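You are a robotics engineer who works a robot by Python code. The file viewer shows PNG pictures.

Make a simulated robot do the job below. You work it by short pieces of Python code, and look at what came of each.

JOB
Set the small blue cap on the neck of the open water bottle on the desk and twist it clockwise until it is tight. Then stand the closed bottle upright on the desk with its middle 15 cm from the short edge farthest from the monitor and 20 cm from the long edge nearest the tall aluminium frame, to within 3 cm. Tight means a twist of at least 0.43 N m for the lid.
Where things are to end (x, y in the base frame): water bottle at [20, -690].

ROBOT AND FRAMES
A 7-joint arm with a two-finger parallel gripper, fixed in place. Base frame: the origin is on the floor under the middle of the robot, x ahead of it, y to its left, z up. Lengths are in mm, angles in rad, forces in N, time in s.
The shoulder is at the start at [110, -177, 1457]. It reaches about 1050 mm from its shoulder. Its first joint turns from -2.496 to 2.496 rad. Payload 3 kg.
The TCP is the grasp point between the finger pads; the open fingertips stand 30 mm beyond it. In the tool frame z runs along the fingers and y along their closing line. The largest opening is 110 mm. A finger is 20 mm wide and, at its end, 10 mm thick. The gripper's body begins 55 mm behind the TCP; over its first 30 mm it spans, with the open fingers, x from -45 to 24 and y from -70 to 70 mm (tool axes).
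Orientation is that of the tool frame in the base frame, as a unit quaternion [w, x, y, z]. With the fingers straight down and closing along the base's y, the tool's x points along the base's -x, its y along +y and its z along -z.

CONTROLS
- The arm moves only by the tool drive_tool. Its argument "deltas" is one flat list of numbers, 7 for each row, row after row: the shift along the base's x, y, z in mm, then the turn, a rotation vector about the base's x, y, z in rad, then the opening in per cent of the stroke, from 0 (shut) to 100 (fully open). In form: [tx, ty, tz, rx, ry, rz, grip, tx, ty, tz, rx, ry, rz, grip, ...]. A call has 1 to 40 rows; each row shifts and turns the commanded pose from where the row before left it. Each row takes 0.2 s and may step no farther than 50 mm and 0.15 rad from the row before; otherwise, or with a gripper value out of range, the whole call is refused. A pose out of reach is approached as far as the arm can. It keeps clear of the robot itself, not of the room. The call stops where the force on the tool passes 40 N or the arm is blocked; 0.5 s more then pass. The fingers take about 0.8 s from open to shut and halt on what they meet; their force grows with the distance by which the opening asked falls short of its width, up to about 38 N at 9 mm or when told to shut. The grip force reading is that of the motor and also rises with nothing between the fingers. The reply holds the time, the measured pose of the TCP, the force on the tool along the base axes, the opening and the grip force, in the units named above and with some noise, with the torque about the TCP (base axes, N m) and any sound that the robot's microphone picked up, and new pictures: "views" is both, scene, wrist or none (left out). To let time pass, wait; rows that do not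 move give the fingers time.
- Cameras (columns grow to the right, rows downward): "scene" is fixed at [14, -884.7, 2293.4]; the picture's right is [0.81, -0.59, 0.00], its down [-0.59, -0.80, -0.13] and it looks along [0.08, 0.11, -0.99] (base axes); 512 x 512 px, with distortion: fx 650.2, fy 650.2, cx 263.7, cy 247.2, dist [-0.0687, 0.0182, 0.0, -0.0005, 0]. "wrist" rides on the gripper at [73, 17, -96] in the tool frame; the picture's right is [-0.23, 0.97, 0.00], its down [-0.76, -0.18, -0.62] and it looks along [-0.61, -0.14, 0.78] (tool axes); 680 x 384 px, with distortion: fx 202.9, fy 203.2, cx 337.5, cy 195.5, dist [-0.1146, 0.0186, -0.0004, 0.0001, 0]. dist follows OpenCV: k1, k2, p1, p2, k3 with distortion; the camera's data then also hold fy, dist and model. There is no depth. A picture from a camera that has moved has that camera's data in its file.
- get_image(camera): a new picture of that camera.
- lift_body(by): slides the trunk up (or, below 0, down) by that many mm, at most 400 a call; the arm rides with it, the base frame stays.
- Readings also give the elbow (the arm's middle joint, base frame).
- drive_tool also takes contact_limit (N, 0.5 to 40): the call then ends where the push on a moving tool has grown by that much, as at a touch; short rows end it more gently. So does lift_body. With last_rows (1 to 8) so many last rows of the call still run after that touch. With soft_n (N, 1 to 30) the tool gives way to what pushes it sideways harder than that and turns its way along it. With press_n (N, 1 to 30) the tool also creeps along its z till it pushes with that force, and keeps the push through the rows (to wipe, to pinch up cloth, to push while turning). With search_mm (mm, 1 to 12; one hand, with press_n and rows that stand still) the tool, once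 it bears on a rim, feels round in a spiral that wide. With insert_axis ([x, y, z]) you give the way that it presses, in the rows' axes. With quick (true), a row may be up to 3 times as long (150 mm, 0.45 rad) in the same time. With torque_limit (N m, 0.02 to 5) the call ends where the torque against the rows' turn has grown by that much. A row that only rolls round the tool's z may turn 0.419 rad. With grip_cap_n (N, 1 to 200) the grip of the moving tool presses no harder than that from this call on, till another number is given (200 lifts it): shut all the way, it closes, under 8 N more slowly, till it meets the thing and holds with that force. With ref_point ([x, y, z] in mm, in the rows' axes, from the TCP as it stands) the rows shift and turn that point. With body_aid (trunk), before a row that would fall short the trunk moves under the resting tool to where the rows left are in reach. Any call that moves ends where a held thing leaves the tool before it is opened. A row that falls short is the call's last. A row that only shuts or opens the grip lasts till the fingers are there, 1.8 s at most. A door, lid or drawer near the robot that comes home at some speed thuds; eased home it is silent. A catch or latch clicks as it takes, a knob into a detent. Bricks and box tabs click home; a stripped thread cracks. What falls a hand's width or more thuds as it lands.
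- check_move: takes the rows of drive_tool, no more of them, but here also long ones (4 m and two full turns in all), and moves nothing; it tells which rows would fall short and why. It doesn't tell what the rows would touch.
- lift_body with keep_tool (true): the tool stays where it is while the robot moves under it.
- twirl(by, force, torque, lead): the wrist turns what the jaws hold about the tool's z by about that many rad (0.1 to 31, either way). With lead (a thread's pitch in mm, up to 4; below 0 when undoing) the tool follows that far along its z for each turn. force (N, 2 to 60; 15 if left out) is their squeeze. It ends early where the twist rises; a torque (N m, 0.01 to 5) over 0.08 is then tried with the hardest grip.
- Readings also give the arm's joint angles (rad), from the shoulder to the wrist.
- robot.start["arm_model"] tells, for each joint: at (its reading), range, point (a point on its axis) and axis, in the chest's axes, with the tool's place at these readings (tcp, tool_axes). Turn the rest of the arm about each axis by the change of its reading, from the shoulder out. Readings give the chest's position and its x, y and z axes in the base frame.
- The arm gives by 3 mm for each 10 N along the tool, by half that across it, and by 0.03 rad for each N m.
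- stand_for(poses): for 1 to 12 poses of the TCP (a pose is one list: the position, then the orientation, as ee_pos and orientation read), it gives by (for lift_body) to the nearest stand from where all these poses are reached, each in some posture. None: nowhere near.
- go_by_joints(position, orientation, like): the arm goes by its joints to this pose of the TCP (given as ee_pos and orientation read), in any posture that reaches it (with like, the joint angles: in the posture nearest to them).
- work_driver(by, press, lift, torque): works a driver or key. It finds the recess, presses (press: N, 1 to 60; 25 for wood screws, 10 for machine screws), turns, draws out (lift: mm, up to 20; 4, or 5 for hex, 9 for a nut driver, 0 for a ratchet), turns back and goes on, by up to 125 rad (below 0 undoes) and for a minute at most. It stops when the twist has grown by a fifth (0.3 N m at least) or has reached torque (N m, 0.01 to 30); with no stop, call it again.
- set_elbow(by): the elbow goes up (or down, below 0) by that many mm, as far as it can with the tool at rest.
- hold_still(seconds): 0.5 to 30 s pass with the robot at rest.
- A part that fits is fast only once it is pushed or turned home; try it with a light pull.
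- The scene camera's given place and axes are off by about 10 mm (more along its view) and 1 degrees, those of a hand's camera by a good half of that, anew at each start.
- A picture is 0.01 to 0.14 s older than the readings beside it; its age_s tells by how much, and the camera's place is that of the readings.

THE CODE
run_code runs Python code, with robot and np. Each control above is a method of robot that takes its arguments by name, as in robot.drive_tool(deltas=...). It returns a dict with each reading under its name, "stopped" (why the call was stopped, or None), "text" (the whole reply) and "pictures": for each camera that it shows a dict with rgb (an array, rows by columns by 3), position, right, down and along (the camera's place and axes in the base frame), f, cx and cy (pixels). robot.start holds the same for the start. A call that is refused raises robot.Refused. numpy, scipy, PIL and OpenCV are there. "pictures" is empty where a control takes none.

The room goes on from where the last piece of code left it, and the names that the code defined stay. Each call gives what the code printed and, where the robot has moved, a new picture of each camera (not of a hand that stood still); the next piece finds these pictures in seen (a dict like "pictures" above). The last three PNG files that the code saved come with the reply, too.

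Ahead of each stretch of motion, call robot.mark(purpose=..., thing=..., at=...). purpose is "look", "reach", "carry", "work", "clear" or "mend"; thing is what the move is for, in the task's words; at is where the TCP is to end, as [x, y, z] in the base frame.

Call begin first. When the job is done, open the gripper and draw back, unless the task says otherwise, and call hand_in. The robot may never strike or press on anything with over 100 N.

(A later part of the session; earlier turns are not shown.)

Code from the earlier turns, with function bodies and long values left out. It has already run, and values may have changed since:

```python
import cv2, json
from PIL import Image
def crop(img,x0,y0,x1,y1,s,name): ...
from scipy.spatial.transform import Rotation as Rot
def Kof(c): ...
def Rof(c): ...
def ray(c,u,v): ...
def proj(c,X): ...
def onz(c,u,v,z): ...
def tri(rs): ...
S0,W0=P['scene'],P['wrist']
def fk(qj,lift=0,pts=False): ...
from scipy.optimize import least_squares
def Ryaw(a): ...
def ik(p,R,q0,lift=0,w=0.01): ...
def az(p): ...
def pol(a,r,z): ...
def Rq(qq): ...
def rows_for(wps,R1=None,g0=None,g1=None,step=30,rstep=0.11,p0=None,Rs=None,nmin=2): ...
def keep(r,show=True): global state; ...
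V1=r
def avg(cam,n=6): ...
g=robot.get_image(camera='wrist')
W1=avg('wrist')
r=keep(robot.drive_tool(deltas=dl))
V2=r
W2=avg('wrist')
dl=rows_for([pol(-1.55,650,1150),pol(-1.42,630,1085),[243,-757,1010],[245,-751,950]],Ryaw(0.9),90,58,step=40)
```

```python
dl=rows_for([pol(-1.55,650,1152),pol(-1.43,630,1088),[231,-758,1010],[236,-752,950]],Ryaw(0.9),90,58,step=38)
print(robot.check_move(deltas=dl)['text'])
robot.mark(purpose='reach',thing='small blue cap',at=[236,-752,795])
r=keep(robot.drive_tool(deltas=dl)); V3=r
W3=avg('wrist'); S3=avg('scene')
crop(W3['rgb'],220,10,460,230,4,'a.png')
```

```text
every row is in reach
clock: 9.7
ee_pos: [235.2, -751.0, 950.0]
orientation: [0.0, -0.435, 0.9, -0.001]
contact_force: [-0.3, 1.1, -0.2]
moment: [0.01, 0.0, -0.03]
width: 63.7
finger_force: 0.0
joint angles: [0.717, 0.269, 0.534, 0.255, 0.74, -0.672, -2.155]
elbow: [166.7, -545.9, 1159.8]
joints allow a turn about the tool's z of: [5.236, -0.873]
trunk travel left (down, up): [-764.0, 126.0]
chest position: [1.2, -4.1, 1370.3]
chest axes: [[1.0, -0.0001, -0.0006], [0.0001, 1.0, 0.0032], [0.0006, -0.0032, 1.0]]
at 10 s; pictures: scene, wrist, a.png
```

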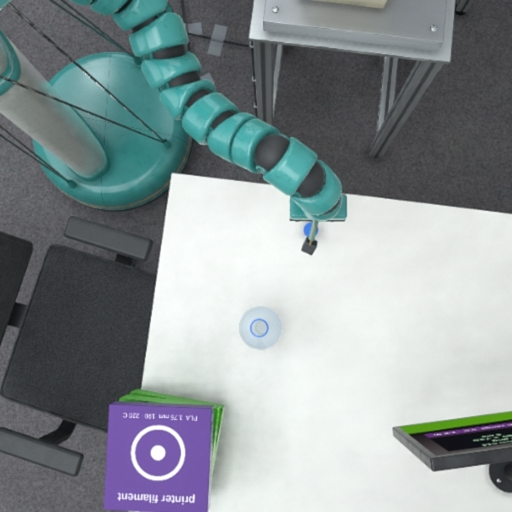

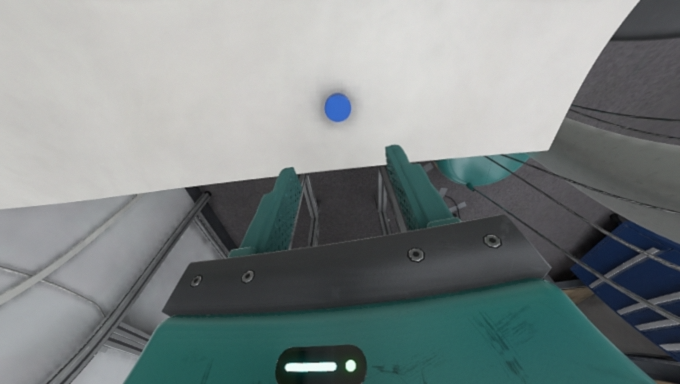

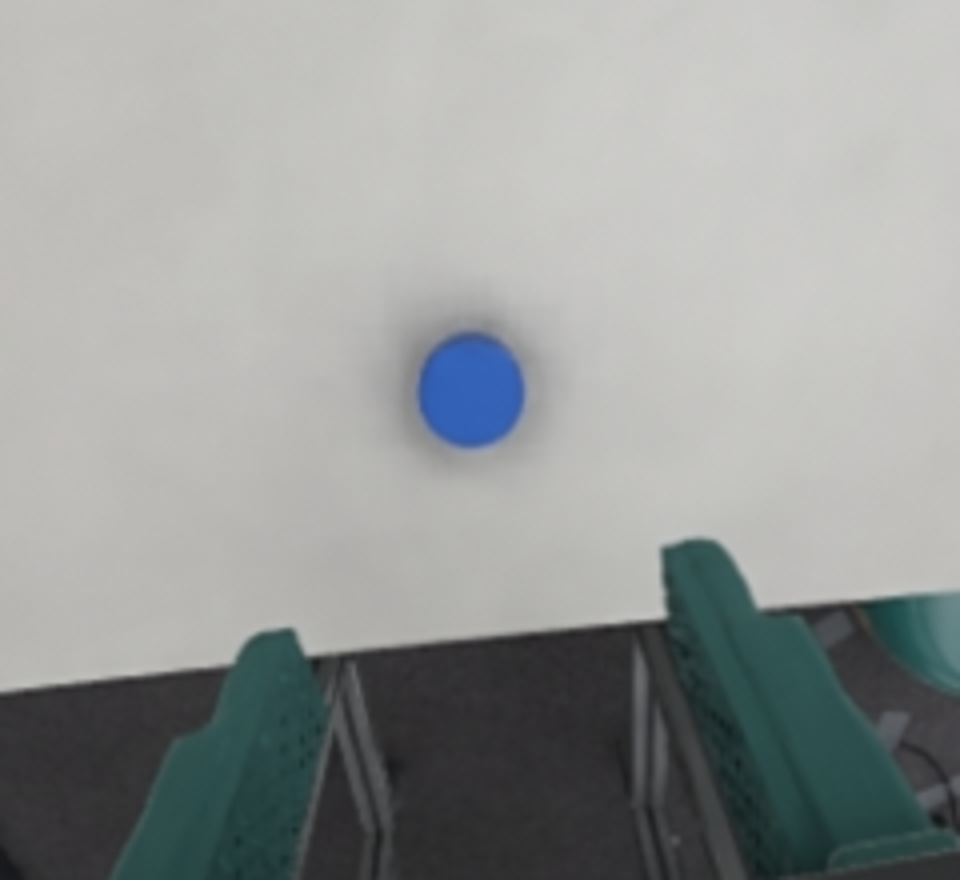

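```python
from scipy.ndimage import map_coordinates
def samp(img,P_): return map_coordinates(img,[P_[...,1],P_[...,0]],order=3,mode='nearest')
def outer_edge(c,uv,rmin,rmax,n=48,angs=None):
    img=np.asarray(c['rgb'],float); ch=img[...,0]*0.5+img[...,1]*0.5
    out=[]
    for a in (np.linspace(0,2*np.pi,n,endpoint=False) if angs is None else angs):
        rr=np.arange(rmin,rmax,0.05); d=np.array([np.cos(a),np.sin(a)]); v=samp(ch,np.array(uv)+rr[:,None]*d)
        g=v[20:]-v[:-20]; i=np.argmax(g); out.append(np.array(uv)+rr[i+10]*d)
    return np.array(out)
def line_edge(c,A,B,ok,n=80,half=9):
    img=np.asarray(c['rgb'],float).mean(2); out=[]
    for t in np.linspace(0.02,1,n):
        X=A+(B-A)*t
        qq=Rof(c)@(X-c['position'])
        if qq[2]<=0 or np.hypot(*qq[:2])/qq[2]>1.7: continue
        p,p2=proj(c,[X,X+(B-A)*0.001]); d=(p2-p)/np.linalg.norm(p2-p); nn=np.array([-d[1],d[0]])
        if not(10<p[0]<img.shape[1]-10 and 10<p[1]<img.shape[0]-10) or not ok(p): continue
        rr=np.arange(-half,half,0.05); v=samp(img,p+rr[:,None]*nn); g=np.abs(v[20:]-v[:-20]); i=np.argmax(g)
        if g[i]>30: out.append(p+rr[i+10]*nn)
    return np.array(out).reshape(-1,2)
C0=np.array([48,-441,760.]);EA=np.array([.73,-.683,0]);EB=np.array([-.683,-.73,0])
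WS=[W0,W1,W2,W3]
okA=[lambda p:378<p[0]<424,lambda p:340<p[0]<415,lambda p:285<p[0]<402 or 440<p[0]<470,lambda p:p[0]<265 or 305<p[0]<375 or 425<p[0]<540]
okB=[lambda p:305<p[0]<410,lambda p:True,lambda p:True,lambda p:True]
LA=[line_edge(c,C0,C0+EA*900,o) for c,o in zip(WS,okA)];LB=[line_edge(c,C0,C0+EB*480,o) for c,o in zip(WS,okB)]
CAPE=[outer_edge(W0,(356.3,225.4),2,8),outer_edge(W1,(354.6,198.2),2,9),outer_edge(W2,(347.5,160.5),3,11),outer_edge(W3,(337.4,107),9,19)]
RINGE={1:outer_edge(W1,(298.5,202),7,15),2:outer_edge(W2,(318.5,65),16,26)}
ims=[]
for i,c in enumerate(WS):
    im=cv2.resize(np.asarray(c['rgb']).astype(np.uint8),None,fx=2,fy=2,interpolation=cv2.INTER_CUBIC)
    for p in np.vstack([LA[i],LB[i],CAPE[i]]+([RINGE[i]] if i in RINGE else [])): cv2.circle(im,(int(round(p[0]*2+.5)),int(round(p[1]*2+.5))),1,(255,0,0),-1)
    ims.append(im[:540,300:1200])
Image.fromarray(np.vstack([np.hstack(ims[:2]),np.hstack(ims[2:])])).save('a.png')
RT0=Rq(V3['orientation']); RCT=RT0.T@Rof(W3).T; PCT=RT0.T@(W3['position']-V3['ee_pos']); print(RCT,PCT)
def corr(c,x):
    c2=dict(c); R=Rof(c).T; c2['position']=np.array(c['position'])+R@x[:3]; R2=R@Rot.from_rotvec(x[3:6]).as_matrix()
    c2['right'],c2['down'],c2['along']=R2.T; return c2
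def rays(c,UV):
    p=cv2.undistortPointsIter(np.array(UV,float).reshape(-1,1,2),Kof(c),np.array(c['dist'],float),None,None,(3,100,1e-9))[:,0]
    d=np.c_[p,np.ones(len(p))]@Rof(c); return np.array(c['position'],float),d/np.linalg.norm(d,axis=1)[:,None]
def cyl_res(c,UV,cx,cy,zt,h,rad):
    o,d=rays(c,UV); a=(o+d*((zt-o[2])/d[:,2])[:,None])[:,:2]-[cx,cy]; b=(o+d*((zt-h-o[2])/d[:,2])[:,None])[:,:2]-[cx,cy]
    t=np.clip(-(a*(b-a)).sum(1)/np.maximum(((b-a)**2).sum(1),1e-9),0,1); dist=np.linalg.norm(a+t[:,None]*(b-a),axis=1)
    return (dist-rad)*c['f']/np.linalg.norm(o-[cx,cy,zt])
def line_res(c,UV,A,E):
    if len(UV)==0: return np.zeros(0)
    o,d=rays(c,UV); nn=np.cross(A-o,E); nn/=np.linalg.norm(nn); return d@nn*c['f']
def BA():
    n=len(WS)
    def f(x):
        res=[x[:3]/3.5,x[3:6]/0.007,[(x[17]-4)/1.0]]
        for i,c in enumerate(WS):
            e=x[19+6*i:25+6*i]; res+=[e[:3]/0.3,e[3:]/0.001]
            c=corr(c,x[:6]+e); A=x[6:9]; th=x[9]; ea=np.array([np.cos(th),np.sin(th),0]); eb=np.array([ea[1],-ea[0],0])
            res+=[line_res(c,LA[i],A,ea)/0.4,line_res(c,LB[i],A,eb)/0.4]
            if CAPE[i] is not None: res.append(cyl_res(c,CAPE[i],x[10],x[11],x[12],x[12]-x[8],x[13])/0.4)
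            if i in RINGE: res.append(cyl_res(c,RINGE[i],x[14],x[15],x[16],x[17],x[18])/0.4)
        return np.concatenate(res)
    x0=np.r_[np.zeros(6),C0,-0.752,236,-752,778,17,-1,-864,1072,4,18,np.zeros(6*n)]
    s=least_squares(f,x0,loss='soft_l1',x_scale='jac'); sd=np.sqrt(np.diag(np.linalg.inv(s.jac.T@s.jac)))
    for nme,a,b in [('cam',0,6),('desk',6,10),('cap',10,14),('ring',14,19)]: print(nme,s.x[a:b],'+-',sd[a:b])
    print('rms',np.sqrt(np.mean(s.fun**2))); print(s.x[19:].reshape(-1,6)*[1,1,1,1e3,1e3,1e3]); return s.x
X=BA()
```

```text
[[-0.227 -0.762 -0.606]
 [ 0.974 -0.178 -0.142]
 [ 0.    -0.622  0.783]] [ 73.923  17.472 -95.567]
cam [ 0.456  5.774  3.623  0.02  -0.002  0.001] +- [2.487 5.577 5.519 0.003 0.004 0.005]
desk [  52.896 -433.398  756.069   -0.781] +- [1.686 1.928 7.212 0.006]
cap [ 234.428 -752.039  767.54    17.523] +- [3.173 2.721 7.223 0.139]
ring [   1.939 -863.661 1066.09     0.206   17.639] +- [3.625 2.457 7.065 0.45  0.113]
rms 0.9197942119709217
[[-0.135  0.212  1.946 -1.858 -0.846 -0.808]
 [ 0.22  -0.092 -1.647  1.813  0.275  0.813]
 [-0.004 -0.1   -0.302  0.565  1.244 -1.024]
 [-0.047  0.031  0.359 -0.376 -0.476  1.072]]
at 10 s; pictures: a.png
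```

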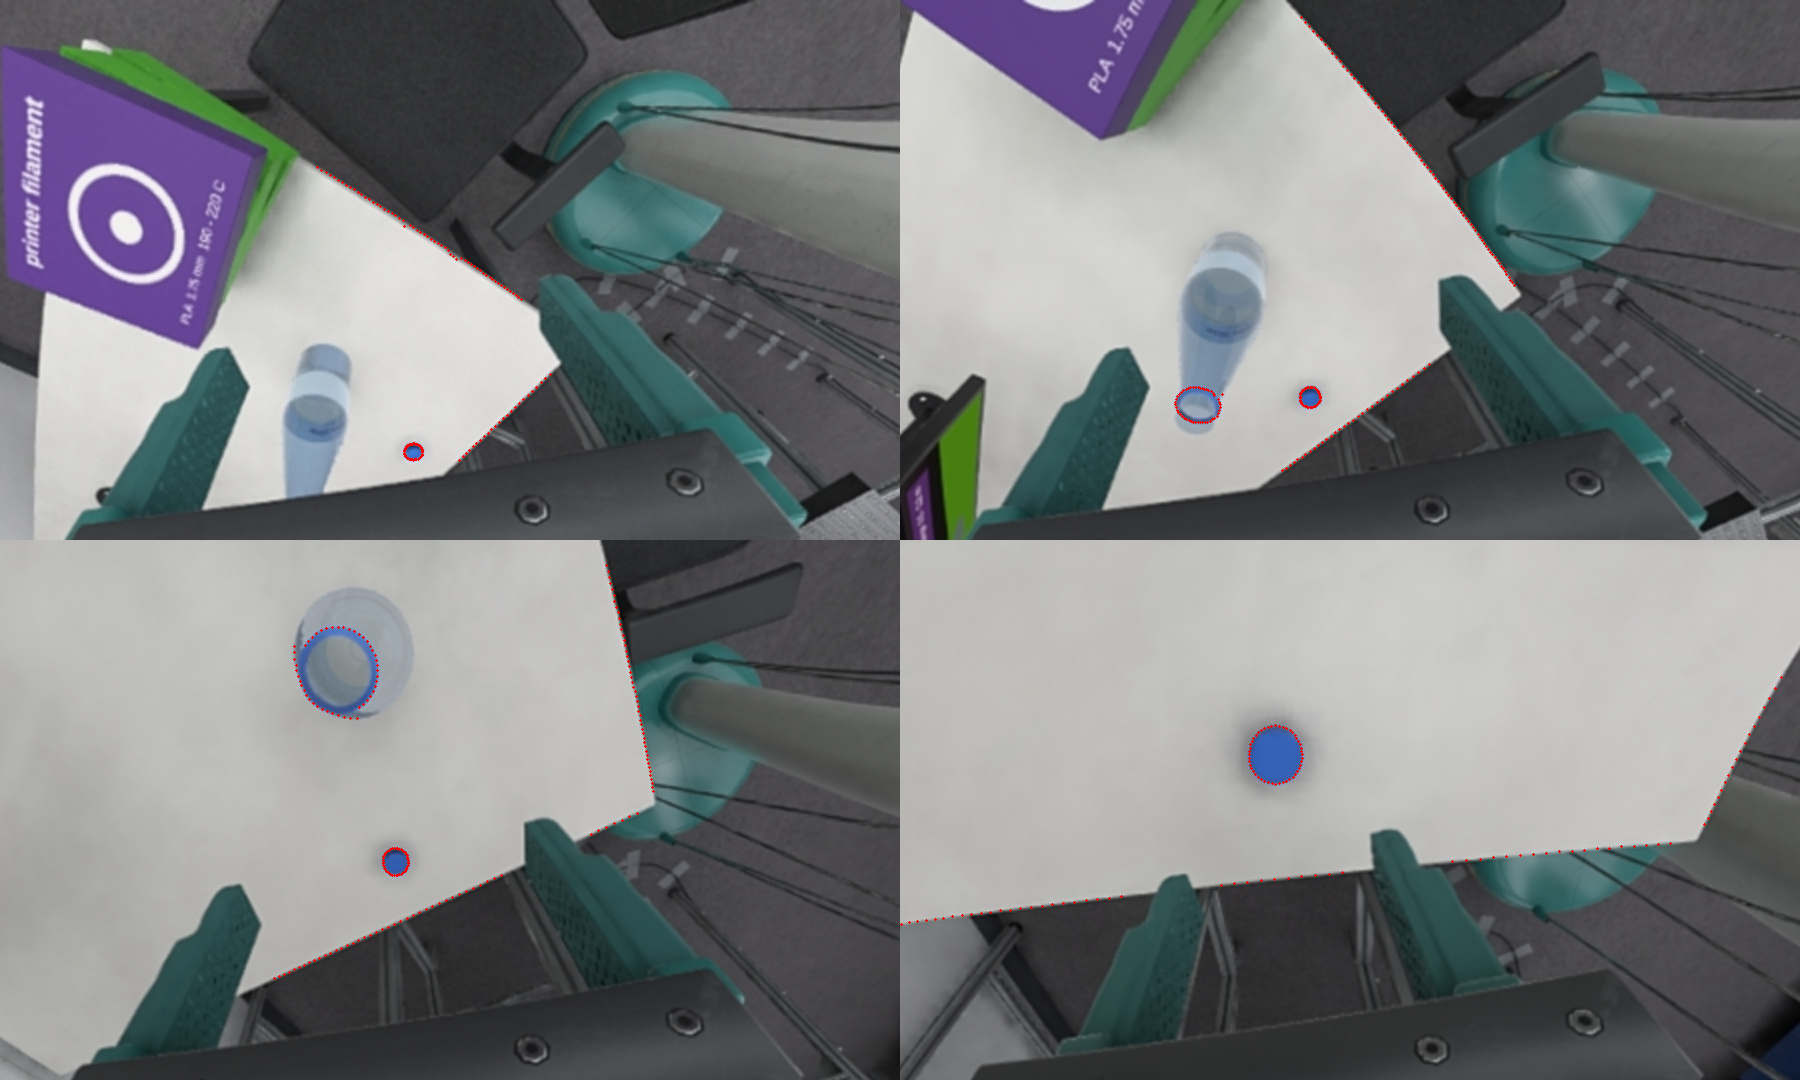

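```python
r=keep(robot.lift_body(by=-110)); V4=r
W4=avg('wrist'); S4=avg('scene')
crop(W4['rgb'],260,110,440,260,6,'a.png')
for v,w in zip([robot.start,V1,V2,V3,V4],[W0,W1,W2,W3,W4]):
    Rt=Rq(v['orientation']); print(Rt.T@(w['position']-v['ee_pos']), Rot.from_matrix(Rt.T@Rof(w).T@RCT.T).as_rotvec())
```

```text
clock: 11.7
ee_pos: [236.2, -751.2, 840.6]
orientation: [0.001, -0.435, 0.9, -0.002]
contact_force: [-0.1, -1.0, 0.0]
moment: [-0.03, -0.01, -0.02]
width: 63.7
finger_force: 0.0
joint angles: [0.719, 0.269, 0.532, 0.255, 0.738, -0.672, -2.155]
elbow: [168.8, -544.7, 1047.3]
trunk travel left (down, up): [-654.0, 236.0]
chest position: [0.1, -3.4, 1261.1]
chest axes: [[1.0, 0.0, -0.0006], [0.0, 1.0, 0.0031], [0.0006, -0.0031, 1.0]]
[ 74.01   16.99  -94.914] [ 0.001  0.    -0.   ]
[ 73.625  16.308 -97.95 ] [-0.001 -0.    -0.   ]
[ 74.233  16.757 -97.209] [-0.    -0.001  0.   ]
[ 73.923  17.472 -95.567] [-0. -0.  0.]
[ 73.848  17.71  -97.085] [-0.     0.001 -0.   ]
at 12 s; pictures: scene, wrist, a.png
```

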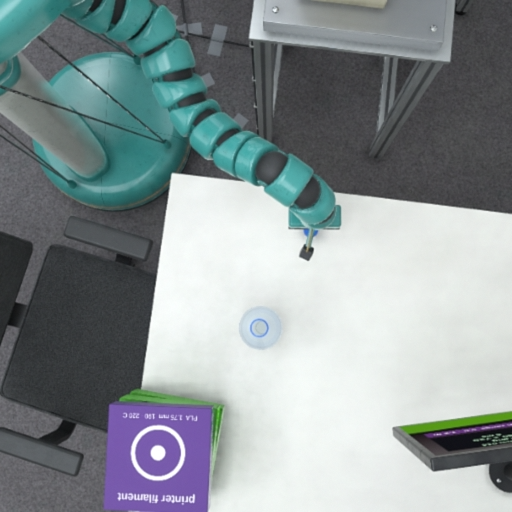

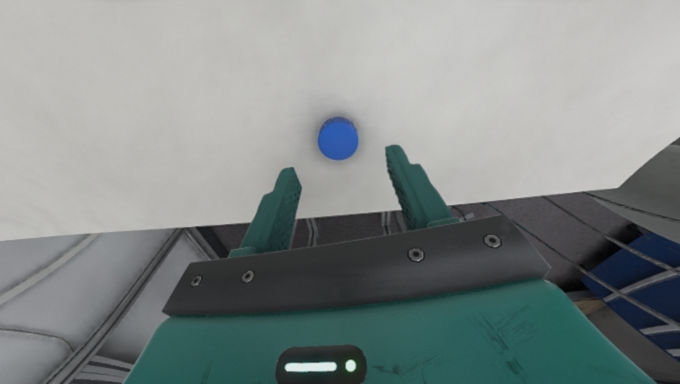

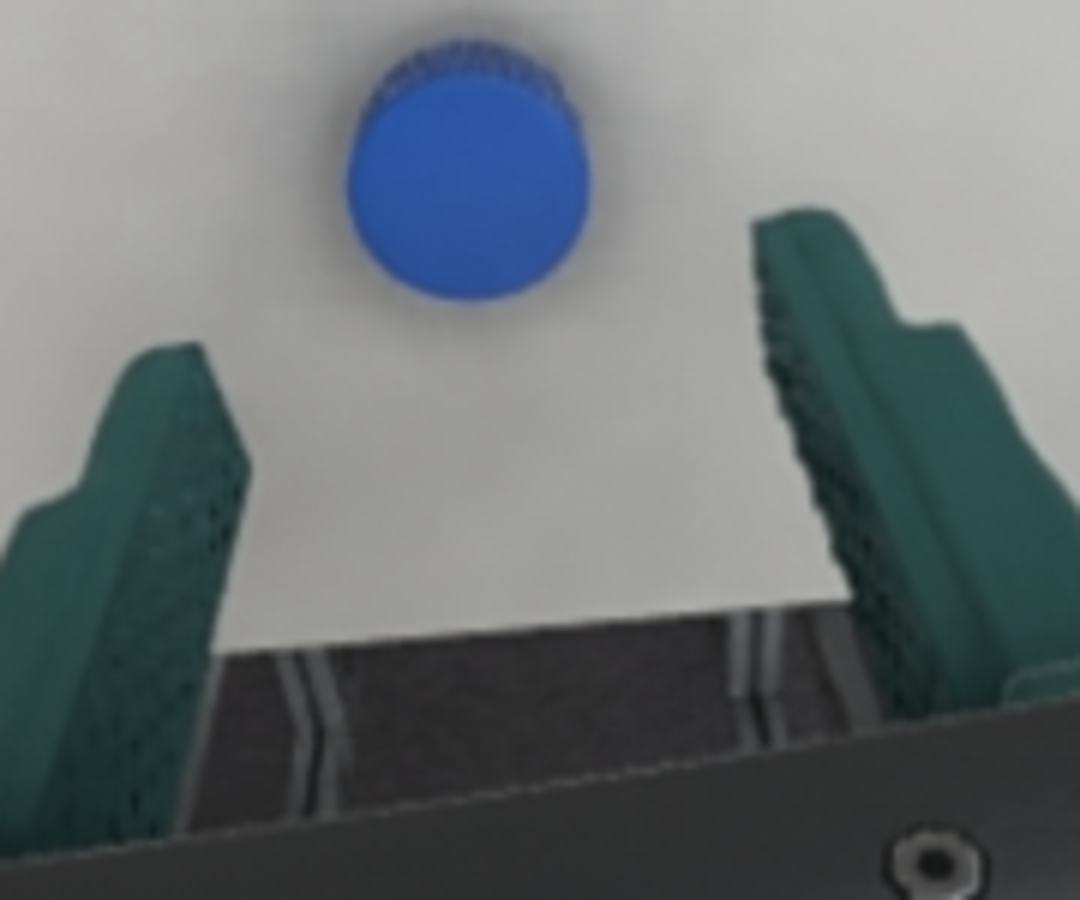

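```python
PCT=np.array([73.4,17,-96.3])
WS=[W0,W1,W2,W3,W4]
LB[0]=np.zeros((0,2))
LA=LA[:4]+[line_edge(W4,C0+[4,4,0],C0+[4,4,0]+EA*900,lambda p:p[0]<245 or 305<p[0]<390 or 460<p[0]<600)];LB=LB[:4]+[np.zeros((0,2))]
CAPE=CAPE[:4]+[outer_edge(W4,(337.7,138),15,27)]
def blue_edge(c,uv,rmin,rmax,n=48,angs=None):
    c2=dict(c); im=np.asarray(c['rgb'],float); b=(im[...,0]-im[...,2])+0.3*im[...,0]; c2['rgb']=np.dstack([b,b,b]); return outer_edge(c2,uv,rmin,rmax,n,angs)
RINGE={1:blue_edge(W1,(298.5,202),7,13),2:blue_edge(W2,(318.5,65),16,26)}
CT=dict(W4); CT['position']=PCT; CT['right'],CT['down'],CT['along']=RCT.T
FT=[(1,-63.7,260+198/6,110+342/6),(-1,-63.7,260+251/6,110+467/6),(1,63.7,260+752/6,110+221/6),
    (1,-110,130+402/3,521/3),(-1,-110,130+434/3,580/3),(1,110,130+869/3,421/3),(-1,110,130+870/3,492/3),
    (1,-100,220+201/4,10+648/4),(-1,-100,220+242/4,10+729/4),(1,100,220+769/4,10+526/4)]
FT=np.array(FT); FT[:,2:]-=.5
print(proj(CT,np.c_[FT[:,0]*10,FT[:,1]/2,30+0*FT[:,0]])-FT[:,2:])
def BA(wf=1.0):
    n=len(WS)
    def f(x):
        res=[x[:3]/3.5,x[3:6]/0.007,[(x[17]-3)/1.0],[(x[-1]-10)/1.0,x[-2]/0.5]]
        res.append(wf*(proj(corr(CT,x[:6]),np.c_[FT[:,0]*x[-1],FT[:,1]/2+np.sign(FT[:,1])*x[-2],30+0*FT[:,0]])-FT[:,2:]).ravel()/0.6)
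        for i,c in enumerate(WS):
            e=x[19+6*i:25+6*i]; res+=[e[:3]/0.3,e[3:]/0.001]
            c=corr(c,x[:6]+e); A=x[6:9]; th=x[9]; ea=np.array([np.cos(th),np.sin(th),0]); eb=np.array([ea[1],-ea[0],0])
            res+=[line_res(c,LA[i],A,ea)/0.5,line_res(c,LB[i],A,eb)/0.5]
            if CAPE[i] is not None: res.append((cyl_res(c,CAPE[i],x[10],x[11],x[12],x[12]-x[8],x[13])-x[-3])/0.4)
            if i in RINGE: res.append((cyl_res(c,RINGE[i],x[14],x[15],x[16],x[17],x[18])-x[-3])/0.4)
        return np.concatenate(res)
    x0=np.r_[np.zeros(6),C0,-0.752,236,-752,778,17,-1,-864,1072,4,18,np.zeros(6*n),0,0,10]
    s=least_squares(f,x0,loss='soft_l1',x_scale='jac'); sd=np.sqrt(np.diag(np.linalg.inv(s.jac.T@s.jac)))
    for nme,a,b in [('cam',0,6),('desk',6,10),('cap',10,14),('ring',14,19)]: print(nme,s.x[a:b],'+-',sd[a:b])
    print('rms',np.sqrt(np.mean(s.fun**2)),s.x[-3:]); print(s.x[19:-3].reshape(-1,6)*[1,1,1,1e3,1e3,1e3]); return s.x
X=BA(0.01);X=BA()
```

```text
[[-1.258 -1.137]
 [-0.82  -0.014]
 [-4.489  0.281]
 [-1.291 -1.297]
 [-0.943 -0.107]
 [-4.552  0.059]
 [-4.659  1.862]
 [-1.454 -1.011]
 [-1.034 -0.167]
 [-4.559  0.325]]
cam [-4.686  0.555  0.514  0.01  -0.003  0.001] +- [2.66  2.929 3.22  0.002 0.003 0.004]
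desk [  54.917 -439.338  756.632   -0.781] +- [1.533 1.591 3.65  0.005]
cap [ 235.281 -758.325  770.782   17.966] +- [2.8   2.129 3.669 0.145]
ring [  -0.522 -869.673 1066.894    2.064   17.871] +- [2.872 2.398 3.586 0.406 0.117]
rms 0.30849848252227696 [-0.377  0.002 10.   ]
[[-0.03   0.058  0.002 -0.793 -0.296 -0.191]
 [-0.012 -0.135  0.101  0.939  0.053 -0.239]
 [ 0.077 -0.014 -0.094  0.661  0.414 -0.081]
 [-0.01   0.621 -0.009 -1.16  -0.123  0.606]
 [-0.046 -0.237  0.005  0.271 -0.093  0.012]]
cam [-1.466  1.689  1.419  0.012 -0.004  0.002] +- [0.234 0.351 1.617 0.001 0.001 0.002]
desk [  54.278 -437.125  757.237   -0.782] +- [0.748 0.733 1.587 0.002]
cap [ 234.003 -755.365  771.331   17.912] +- [0.746 0.589 1.636 0.143]
ring [  -0.498 -866.242 1067.208    1.915   17.829] +- [0.865 0.346 1.542 0.399 0.114]
rms 0.3297877672648098 [-0.377  0.857  9.438]
[[-0.035  0.04   0.009 -0.593 -0.356 -0.34 ]
 [ 0.027 -0.152  0.017  1.522  0.257 -0.087]
 [ 0.116 -0.076 -0.007  0.815  0.549 -0.385]
 [-0.058  0.716  0.059 -1.29  -0.303  0.644]
 [-0.105 -0.164 -0.111  0.021 -0.183 -0.027]]
at 12 s; pictures: none, as the robot has not moved
```

```python
def tool_from_cam(c):
    Rt=Rof(c).T@RCT.T; U,_,Vt=np.linalg.svd(Rt); Rt=U@Vt; return np.array(c['position'])-Rt@PCT,Rt
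pt,Rt=tool_from_cam(W4); print(pt)
dl=rows_for([[234,-755.5,789.5]],Ryaw(0.9),58,52,step=20,p0=pt,Rs=Rt)
ck=robot.check_move(deltas=dl)['text']; print(ck)
if ck.startswith('every'):
    robot.mark(purpose='reach',thing='small blue cap',at=[234,-755.5,789.5])
    r=keep(robot.drive_tool(deltas=dl,contact_limit=5)); V5=r
    W5=avg('wrist'); print(tool_from_cam(W5)[0]); crop(W5['rgb'],260,110,440,260,6,'a.png')
```

```text
[ 235.255 -751.185  841.278]
every row is in reach
clock: 14.8
ee_pos: [236.0, -755.5, 790.6]
orientation: [0.001, -0.435, 0.9, 0.0]
contact_force: [-0.1, 0.3, 1.2]
moment: [-0.02, -0.07, -0.05]
width: 57.8
finger_force: 0.0
joint angles: [0.719, 0.267, 0.489, 0.22, 0.648, -0.625, -2.208]
elbow: [179.6, -541.9, 1022.3]
joints allow a turn about the tool's z of: [5.411, -0.698]
trunk travel left (down, up): [-654.0, 236.0]
chest position: [0.1, -3.5, 1261.1]
chest axes: [[1.0, 0.0, -0.0006], [0.0, 1.0, 0.0031], [0.0006, -0.0031, 1.0]]
stopped in row 4: the force on the tool changed by as much as was asked; the commanded pose now lies on the row's line, as far along as the tool got
[ 236.567 -755.915  789.542]
at 15 s; pictures: scene, wrist, a.png
```

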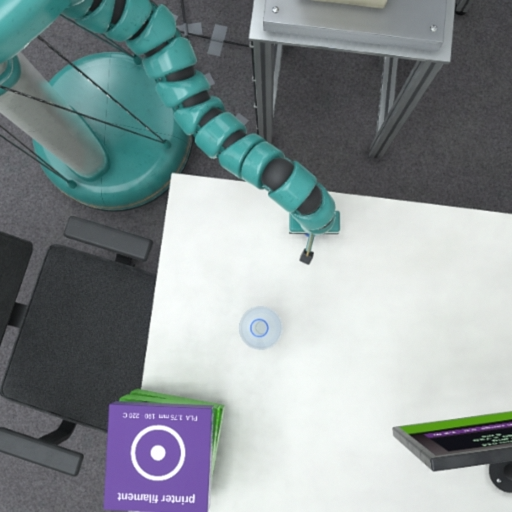

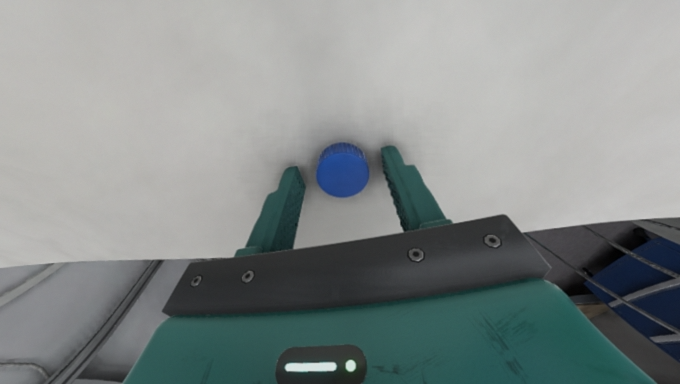

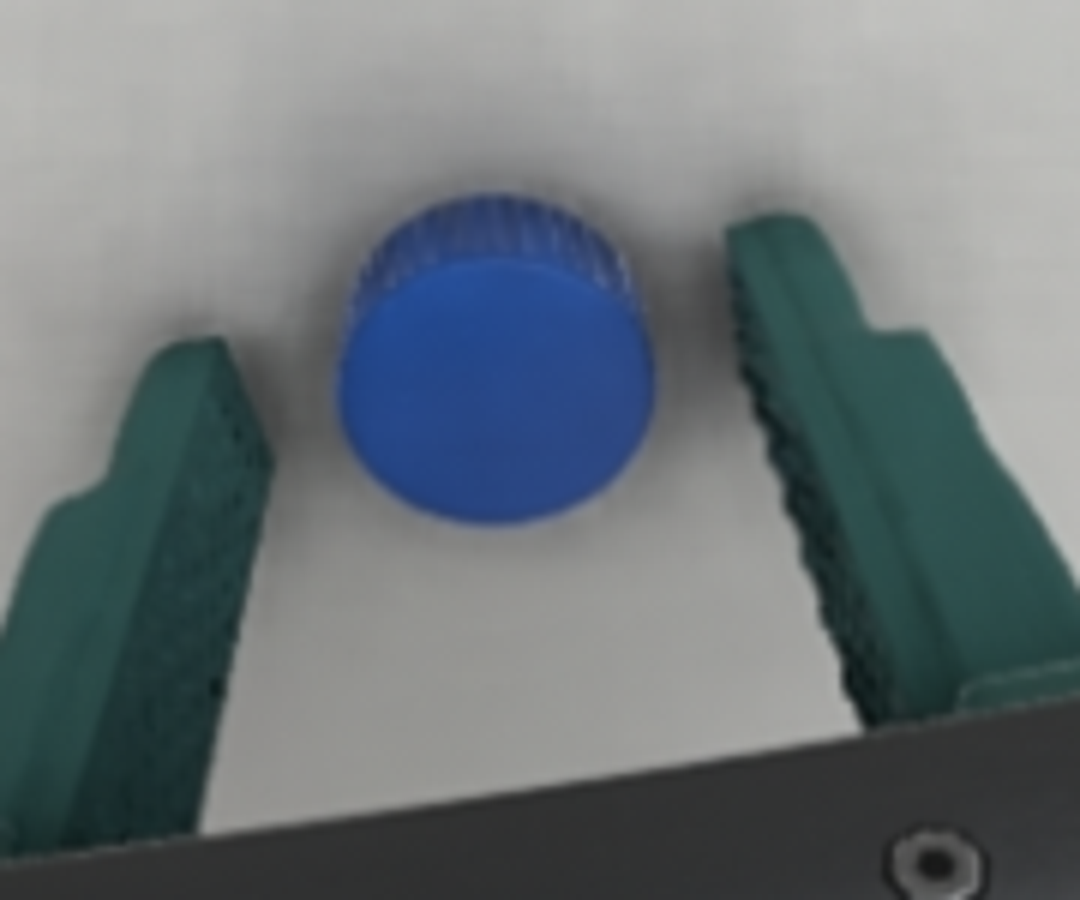

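```python
WS=[W0,W1,W2,W3,W4,W5]
C0=np.array([54.3,-437,759.5]);EA=np.array([np.cos(-.782),np.sin(-.782),0]);EB=np.array([EA[1],-EA[0],0])
LA=LA[:5]+[line_edge(W5,C0,C0+EA*900,lambda p:p[0]<215 or p[0]>525)];LB=LB[:5]+[np.zeros((0,2))]
CAPE=CAPE[:5]+[outer_edge(W5,(342.3,169.5),22,32)]
def BA(wf=1.0,show=True):
    n=len(WS)
    def f(x):
        res=[x[:3]/3.5,x[3:6]/0.007,[(x[17]-3)/1.0],[(x[-1]-10)/1.0,x[-2]/0.7],np.repeat((x[8]-759.5)/1.5,9)]
        res.append(wf*(proj(corr(CT,x[:6]),np.c_[FT[:,0]*x[-1],FT[:,1]/2+np.sign(FT[:,1])*x[-2],30+0*FT[:,0]])-FT[:,2:]).ravel()/0.6)
        for i,c in enumerate(WS):
            e=x[19+6*i:25+6*i]; res+=[e[:3]/0.4,e[3:]/0.001]
            c=corr(c,x[:6]+e); A=x[6:9]; th=x[9]; ea=np.array([np.cos(th),np.sin(th),0]); eb=np.array([ea[1],-ea[0],0])
            res+=[line_res(c,LA[i],A,ea)/0.5,line_res(c,LB[i],A,eb)/0.5]
            if CAPE[i] is not None: res.append((cyl_res(c,CAPE[i],x[10],x[11],x[12],x[12]-x[8],x[13])-x[-3])/0.4)
            if i in RINGE: res.append((cyl_res(c,RINGE[i],x[14],x[15],x[16],x[17],x[18])-x[-3])/0.4)
        return np.concatenate(res)
    x0=np.r_[np.zeros(6),C0,-0.782,236,-752,778,17,-1,-864,1072,4,18,np.zeros(6*n),0,0,10]
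    s=least_squares(f,x0,loss='soft_l1',x_scale='jac'); sd=np.sqrt(np.diag(np.linalg.inv(s.jac.T@s.jac)))
    for nme,a,b in [('cam',0,6),('desk',6,10),('cap',10,14),('ring',14,19)]: print(nme,s.x[a:b],'+-',sd[a:b])
    print('rms',np.sqrt(np.mean(s.fun**2)),s.x[-3:]); print(s.x[19:-3].reshape(-1,6)*[1,1,1,1e3,1e3,1e3]); return s.x
X=BA()
pt,Rt=tool_from_cam(corr(W5,X[-9:-3])); print('cap in tool',Rt.T@(X[10:13]-pt), Rt)
print('goal from desk',X[6:9]+150*EA+200*EB)
```

```text
cam [-1.313  1.871 -1.008  0.011 -0.005  0.003] +- [0.228 0.292 0.908 0.001 0.001 0.002]
desk [  54.427 -437.563  759.299   -0.783] +- [0.771 0.63  0.485 0.002]
cap [ 233.411 -756.278  774.527   17.725] +- [0.467 0.438 0.566 0.125]
ring [  -1.657 -866.555 1069.482    2.015   17.817] +- [0.578 0.351 1.035 0.398 0.118]
rms 0.44965651861579975 [-0.382  1.665  9.564]
[[-0.047  0.054  0.008 -0.477 -0.268 -0.353]
 [ 0.016 -0.282  0.09   1.349  0.128 -0.255]
 [ 0.105 -0.124 -0.049  0.831  0.297 -0.36 ]
 [-0.258  1.005  0.072 -0.891 -0.463  0.449]
 [-0.4    0.082  0.092 -0.155 -0.331  0.018]
 [ 0.58  -0.108 -0.567 -0.102  0.507  0.386]]
cap in tool [ 1.983  1.529 15.397] [[-0.621 -0.784  0.001]
 [-0.784  0.621  0.   ]
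 [-0.001 -0.    -1.   ]]
goal from desk [  19.913 -685.169  759.299]
at 15 s; pictures: none, as the robot has not moved
```

```python
robot.mark(purpose='reach',thing='small blue cap',at=[233.6,-756.3,791.3])
r=keep(robot.drive_tool(deltas=[-2.4,-0.6,1.8,0,0,0,46, 0,0,0,0,0,0,0])); V6=r
W6=avg('wrist'); print(tool_from_cam(W6)); crop(W6['rgb'],260,110,440,260,6,'a.png')
```

```text
clock: 15.9
ee_pos: [233.9, -756.7, 793.0]
orientation: [0.0, -0.435, 0.9, 0.003]
contact_force: [0.6, 0.8, -0.1]
moment: [-0.01, -0.03, 0.0]
width: 33.3
finger_force: 37.5
joint angles: [0.723, 0.272, 0.487, 0.215, 0.634, -0.627, -2.224]
elbow: [178.7, -540.2, 1025.3]
joints allow a turn about the tool's z of: [5.585, -0.698]
trunk travel left (down, up): [-654.0, 236.0]
chest position: [0.2, -3.5, 1261.1]
chest axes: [[1.0, 0.0, -0.0006], [0.0, 1.0, 0.0032], [0.0006, -0.0032, 1.0]]
(array([ 232.287, -758.82 ,  792.477]), array([[-0.622, -0.783, -0.002],
       [-0.783,  0.622,  0.004],
       [-0.002,  0.004, -1.   ]]))
at 16 s; pictures: scene, wrist, a.png
```

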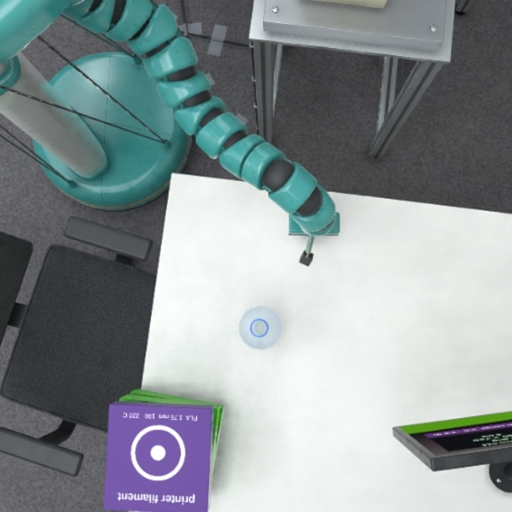

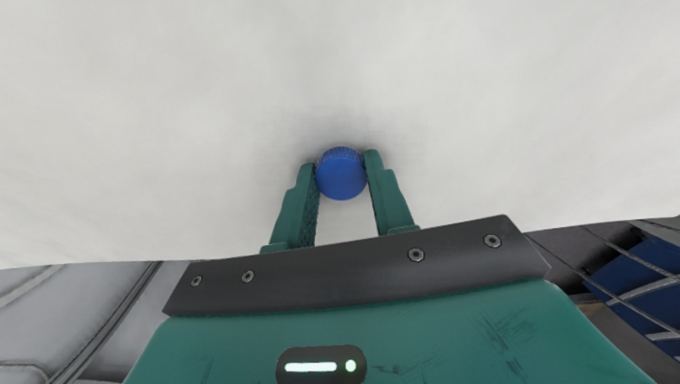

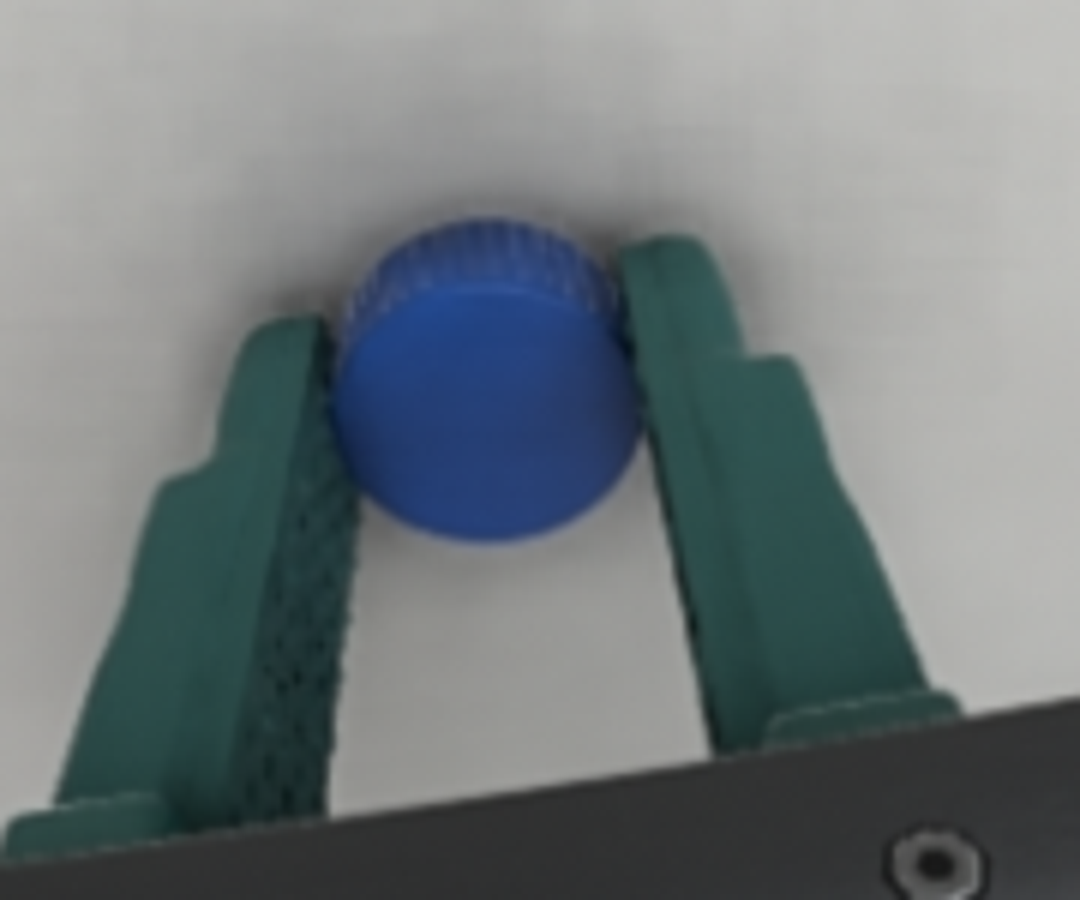

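```python
robot.mark(purpose='carry',thing='small blue cap',at=[-1.5,-866.5,1110])
r=keep(robot.lift_body(by=135)); V7=r
W7=avg('wrist'); pt,Rt=tool_from_cam(W7); print(pt)
CTc=corr(CT,X[:6])
def cap_in_tool(W):
    angs=np.radians(np.r_[np.arange(-135,-50,4),np.arange(25,130,4)])
    E=outer_edge(W,(341,173),22,32,angs=angs)
    s=least_squares(lambda x:np.r_[cyl_res(CTc,E,x[0],x[1],x[2]+15.2,15.2,17.725)-X[-3]],[0,0,18],loss='soft_l1',f_scale=.3)
    s2=least_squares(lambda x:np.r_[cyl_res(CTc,E,x[0],x[1],18+15.2,15.2,17.725)-X[-3]],[0,0],loss='soft_l1',f_scale=.3)
    return s.x,s2.x,s.fun.std()
print(cap_in_tool(W5),cap_in_tool(W6),cap_in_tool(W7))
W1c=corr(W1,X[:6]+X[25:31]); o,d=ray(W1c,260+300/8-.5,105+838/8-.5); t=(X[14]-o[0])/d[0]; print('neck top',o+t*d)
dl=rows_for([[222,-768,1020],pol(-1.46,635,1115),pol(-1.60,672,1150),[-1.5,-866.5,1145]],Ryaw(0.95),0,step=38,p0=pt,Rs=Rt)
print(len(dl)//7,robot.check_move(deltas=dl+[0,0,-45,0,0,0,0])['text'])
print(pt+np.cumsum(np.array(dl).reshape(-1,7)[:,:3],0))
```

```text
clock: 18.1
ee_pos: [233.1, -756.7, 926.6]
orientation: [0.002, -0.435, 0.9, -0.001]
contact_force: [-0.7, 0.1, -0.3]
moment: [-0.03, 0.04, -0.02]
width: 33.3
finger_force: 38.1
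joint angles: [0.723, 0.269, 0.49, 0.218, 0.651, -0.625, -2.217]
elbow: [177.1, -541.0, 1159.0]
trunk travel left (down, up): [-789.0, 101.0]
chest position: [0.9, -3.8, 1396.5]
chest axes: [[1.0, 0.0, -0.0006], [0.0, 1.0, 0.0032], [0.0006, -0.0032, 1.0]]
[ 233.264 -755.744  926.16 ]
(array([ 2.312,  1.484, 14.935]), array([0.214, 1.298]), np.float64(0.13339604808863187)) (array([-0.782, -0.134, 15.885]), array([-2.187, -0.232]), np.float64(0.13729080420846265)) (array([-0.815, -0.308, 16.007]), array([-1.674, -0.455]), np.float64(2.0106335192760807))
neck top [  -1.657 -866.508 1084.415]
16 every row is in reach
[[ 232.886 -756.095  930.652]
 [ 231.801 -757.114  943.345]
 [ 229.964 -758.917  963.049]
 [ 227.041 -762.047  988.535]
 [ 222.283 -767.653 1018.522]
 [ 214.472 -777.133 1051.393]
 [ 201.8   -790.325 1083.933]
 [ 182.324 -805.929 1112.075]
 [ 155.09  -822.124 1132.337]
 [ 123.028 -836.819 1144.486]
 [  90.374 -848.277 1149.934]
 [  60.531 -855.878 1150.658]
 [  35.181 -860.755 1149.088]
 [  15.587 -863.929 1147.049]
 [   2.967 -865.835 1145.545]
 [  -1.5   -866.5   1145.   ]]
at 18 s; pictures: scene, wrist
```

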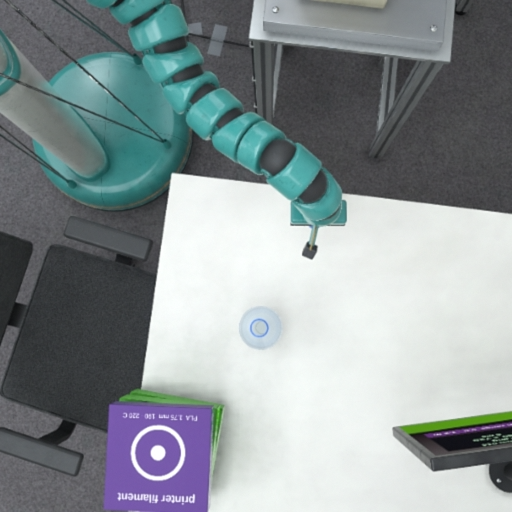

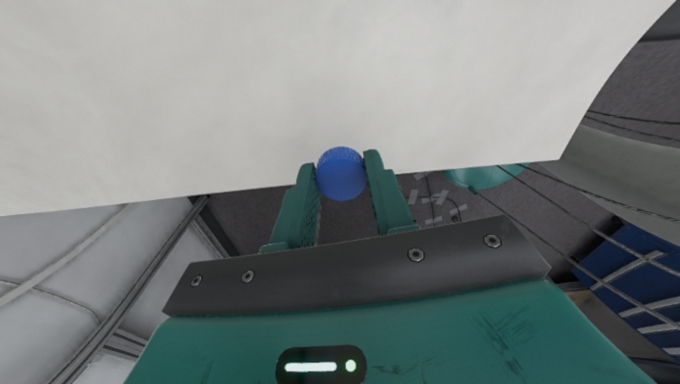

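```python
r=keep(robot.drive_tool(deltas=dl)); V8=r
W8=avg('wrist'); pt,Rt=tool_from_cam(W8); print(pt,Rt); crop(W8['rgb'],260,70,440,230,6,'a.png')
```

```text
clock: 22.5
ee_pos: [1.1, -871.3, 1145.0]
orientation: [-0.001, -0.455, 0.89, 0.0]
contact_force: [0.1, 0.4, 0.3]
moment: [-0.05, 0.03, -0.06]
width: 33.3
finger_force: 38.3
joint angles: [1.731, 0.604, -0.003, -0.021, 0.0, -0.574, -2.672]
elbow: [34.1, -648.3, 1404.7]
joints allow a turn about the tool's z of: [5.585, -0.349]
trunk travel left (down, up): [-789.0, 101.0]
chest position: [-0.6, -4.6, 1395.9]
chest axes: [[1.0, -0.0001, 0.0002], [0.0001, 1.0, 0.0039], [-0.0002, -0.0039, 1.0]]
[   0.511 -870.995 1145.743] [[-0.585 -0.811 -0.001]
 [-0.811  0.585 -0.   ]
 [ 0.001  0.001 -1.   ]]
at 22 s; pictures: scene, wrist, a.png
```

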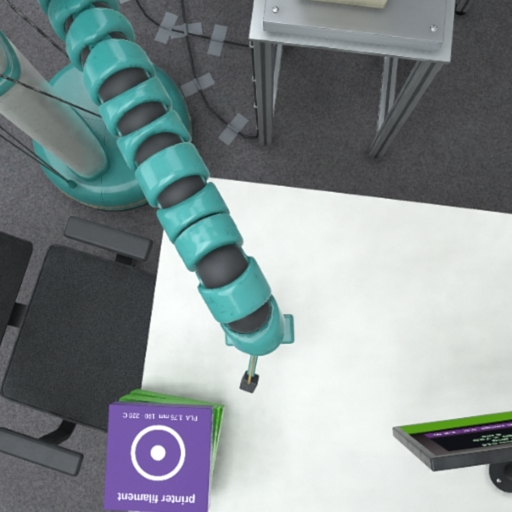

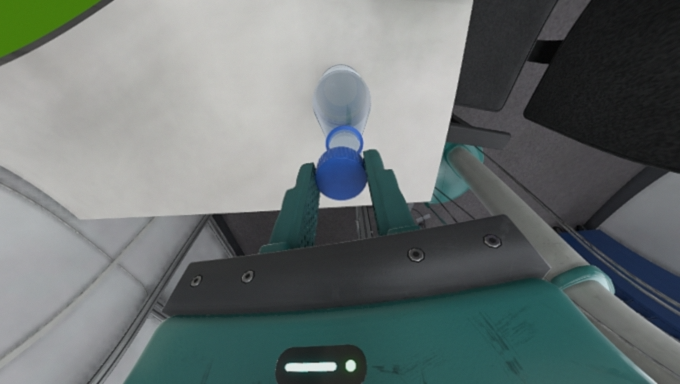

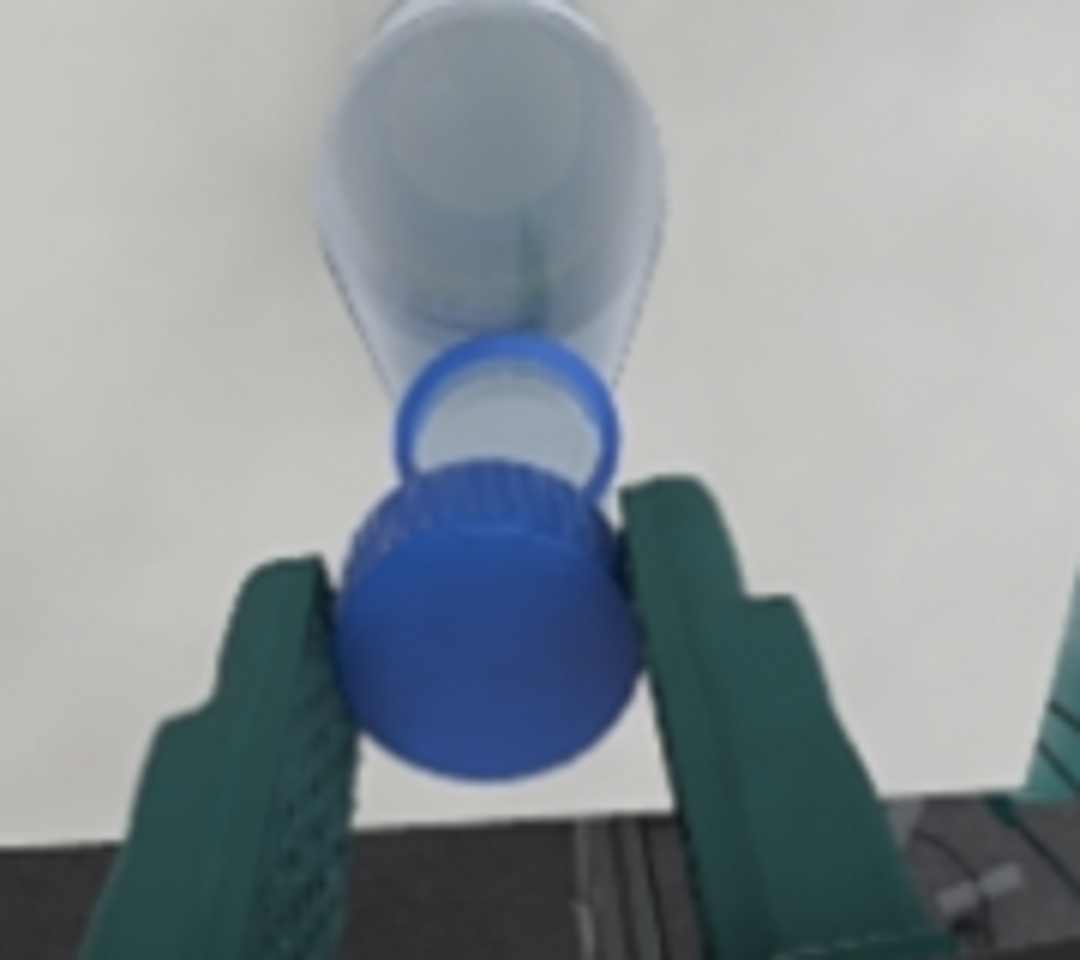

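```python
WS=[W0,W1,W2,W3,W4,W5,W8]
LA=LA[:6]+[line_edge(W8,C0,C0+EA*900,lambda p:100<p[0]<265 or 326<p[0]<362 or 415<p[0]<426)];LB=LB[:6]+[line_edge(W8,C0,C0+EB*480,lambda p:p[1]<135)]
CAPE=CAPE[:6]+[None]
RINGE[6]=blue_edge(W8,(344,143),14,23,angs=np.radians(np.arange(-190,25,5)))
X=BA(); CTc=corr(CT,X[:6])
def ring_in_tool(E,pt):
    a=least_squares(lambda x:cyl_res(CTc,E,x[0],x[1],pt[2]-X[16]+X[17],X[17],X[18])-X[-3],[0,0],loss='soft_l1',f_scale=.3)
    b=least_squares(lambda x:cyl_res(CTc,E,x[0],x[1],x[2]+X[17],X[17],X[18])-X[-3],[0,0,pt[2]-X[16]],loss='soft_l1',f_scale=.3)
    return a.x,pt[2]-X[16],b.x,a.fun.std()
print(ring_in_tool(RINGE[6],pt),cap_in_tool(W6)); print(Rt.T@(X[14:17]-pt))
```

```text
cam [-1.332  1.788 -0.628  0.011 -0.005  0.003] +- [0.222 0.277 0.88  0.001 0.001 0.002]
desk [  54.504 -437.866  759.209   -0.782] +- [0.772 0.636 0.486 0.002]
cap [ 233.577 -756.188  774.427   17.687] +- [0.467 0.433 0.566 0.124]
ring [  -1.256 -866.495 1069.287    2.14    17.725] +- [0.534 0.336 0.93  0.379 0.111]
rms 0.43974958867955527 [-0.368  1.533  9.545]
[[-0.083  0.049  0.013 -0.448 -0.487 -0.359]
 [ 0.002 -0.161  0.278  1.432 -0.085 -0.538]
 [ 0.045 -0.083  0.232  0.979  0.27  -0.386]
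 [-0.306  1.013  0.069 -0.843 -0.469  0.433]
 [-0.453  0.126  0.102 -0.226 -0.35   0.017]
 [ 0.526 -0.017 -0.558 -0.198  0.499  0.399]
 [ 0.541 -0.117 -0.988 -0.088  0.794  0.205]]
(array([-2.963,  3.175]), np.float64(76.45600313343289), array([-3.604,  3.103, 78.529]), np.float64(0.14357966059967436)) (array([-1.022, -0.161, 16.271]), array([-2.163, -0.254]), np.float64(0.13766166606614183))
[-2.664  4.006 76.458]
at 22 s; pictures: none, as the robot has not moved
```

```python
d=Rt@np.array([-1.7,3.4,0]); d[2]=-22.5
r=keep(robot.drive_tool(deltas=list(d*[.6,.6,.4])+[0,0,0,0]+list(d*[.4,.4,.4])+[0,0,0,0]+list(d*[0,0,.2])+[0,0,0,0])); V9=r
W9=avg('wrist'); pt,Rt=tool_from_cam(W9); print(pt,Rt); crop(W9['rgb'],290,110,400,220,9,'a.png')
uv=proj(corr(W9,X[:6]),X[14:17])[0]; print(uv)
E9=blue_edge(W9,uv,16,26,angs=np.radians(np.arange(-165,-15,4)))
print(ring_in_tool(E9,pt))
```

```text
clock: 23.7
ee_pos: [-2.8, -865.7, 1122.1]
orientation: [-0.002, -0.455, 0.891, 0.0]
contact_force: [-0.1, -0.3, -0.6]
moment: [0.02, 0.01, 0.01]
width: 33.3
finger_force: 38.3
joint angles: [1.941, 0.602, -0.143, -0.038, 0.063, -0.546, -2.602]
elbow: [18.4, -643.8, 1395.5]
joints allow a turn about the tool's z of: [5.76, -0.349]
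trunk travel left (down, up): [-789.0, 101.0]
chest position: [-0.8, -5.5, 1398.5]
chest axes: [[1.0, 0.0, 0.0003], [0.0, 1.0, 0.0037], [-0.0003, -0.0037, 1.0]]
[  -3.255 -865.148 1121.525] [[-0.586 -0.81  -0.003]
 [-0.81   0.586 -0.001]
 [ 0.002  0.002 -1.   ]]
[337.197 155.084]
(array([-0.176, -2.072]), np.float64(52.23859608936755), array([-1.03 , -2.296, 54.764]), np.float64(0.11688040206456433))
at 24 s; pictures: scene, wrist, a.png
```

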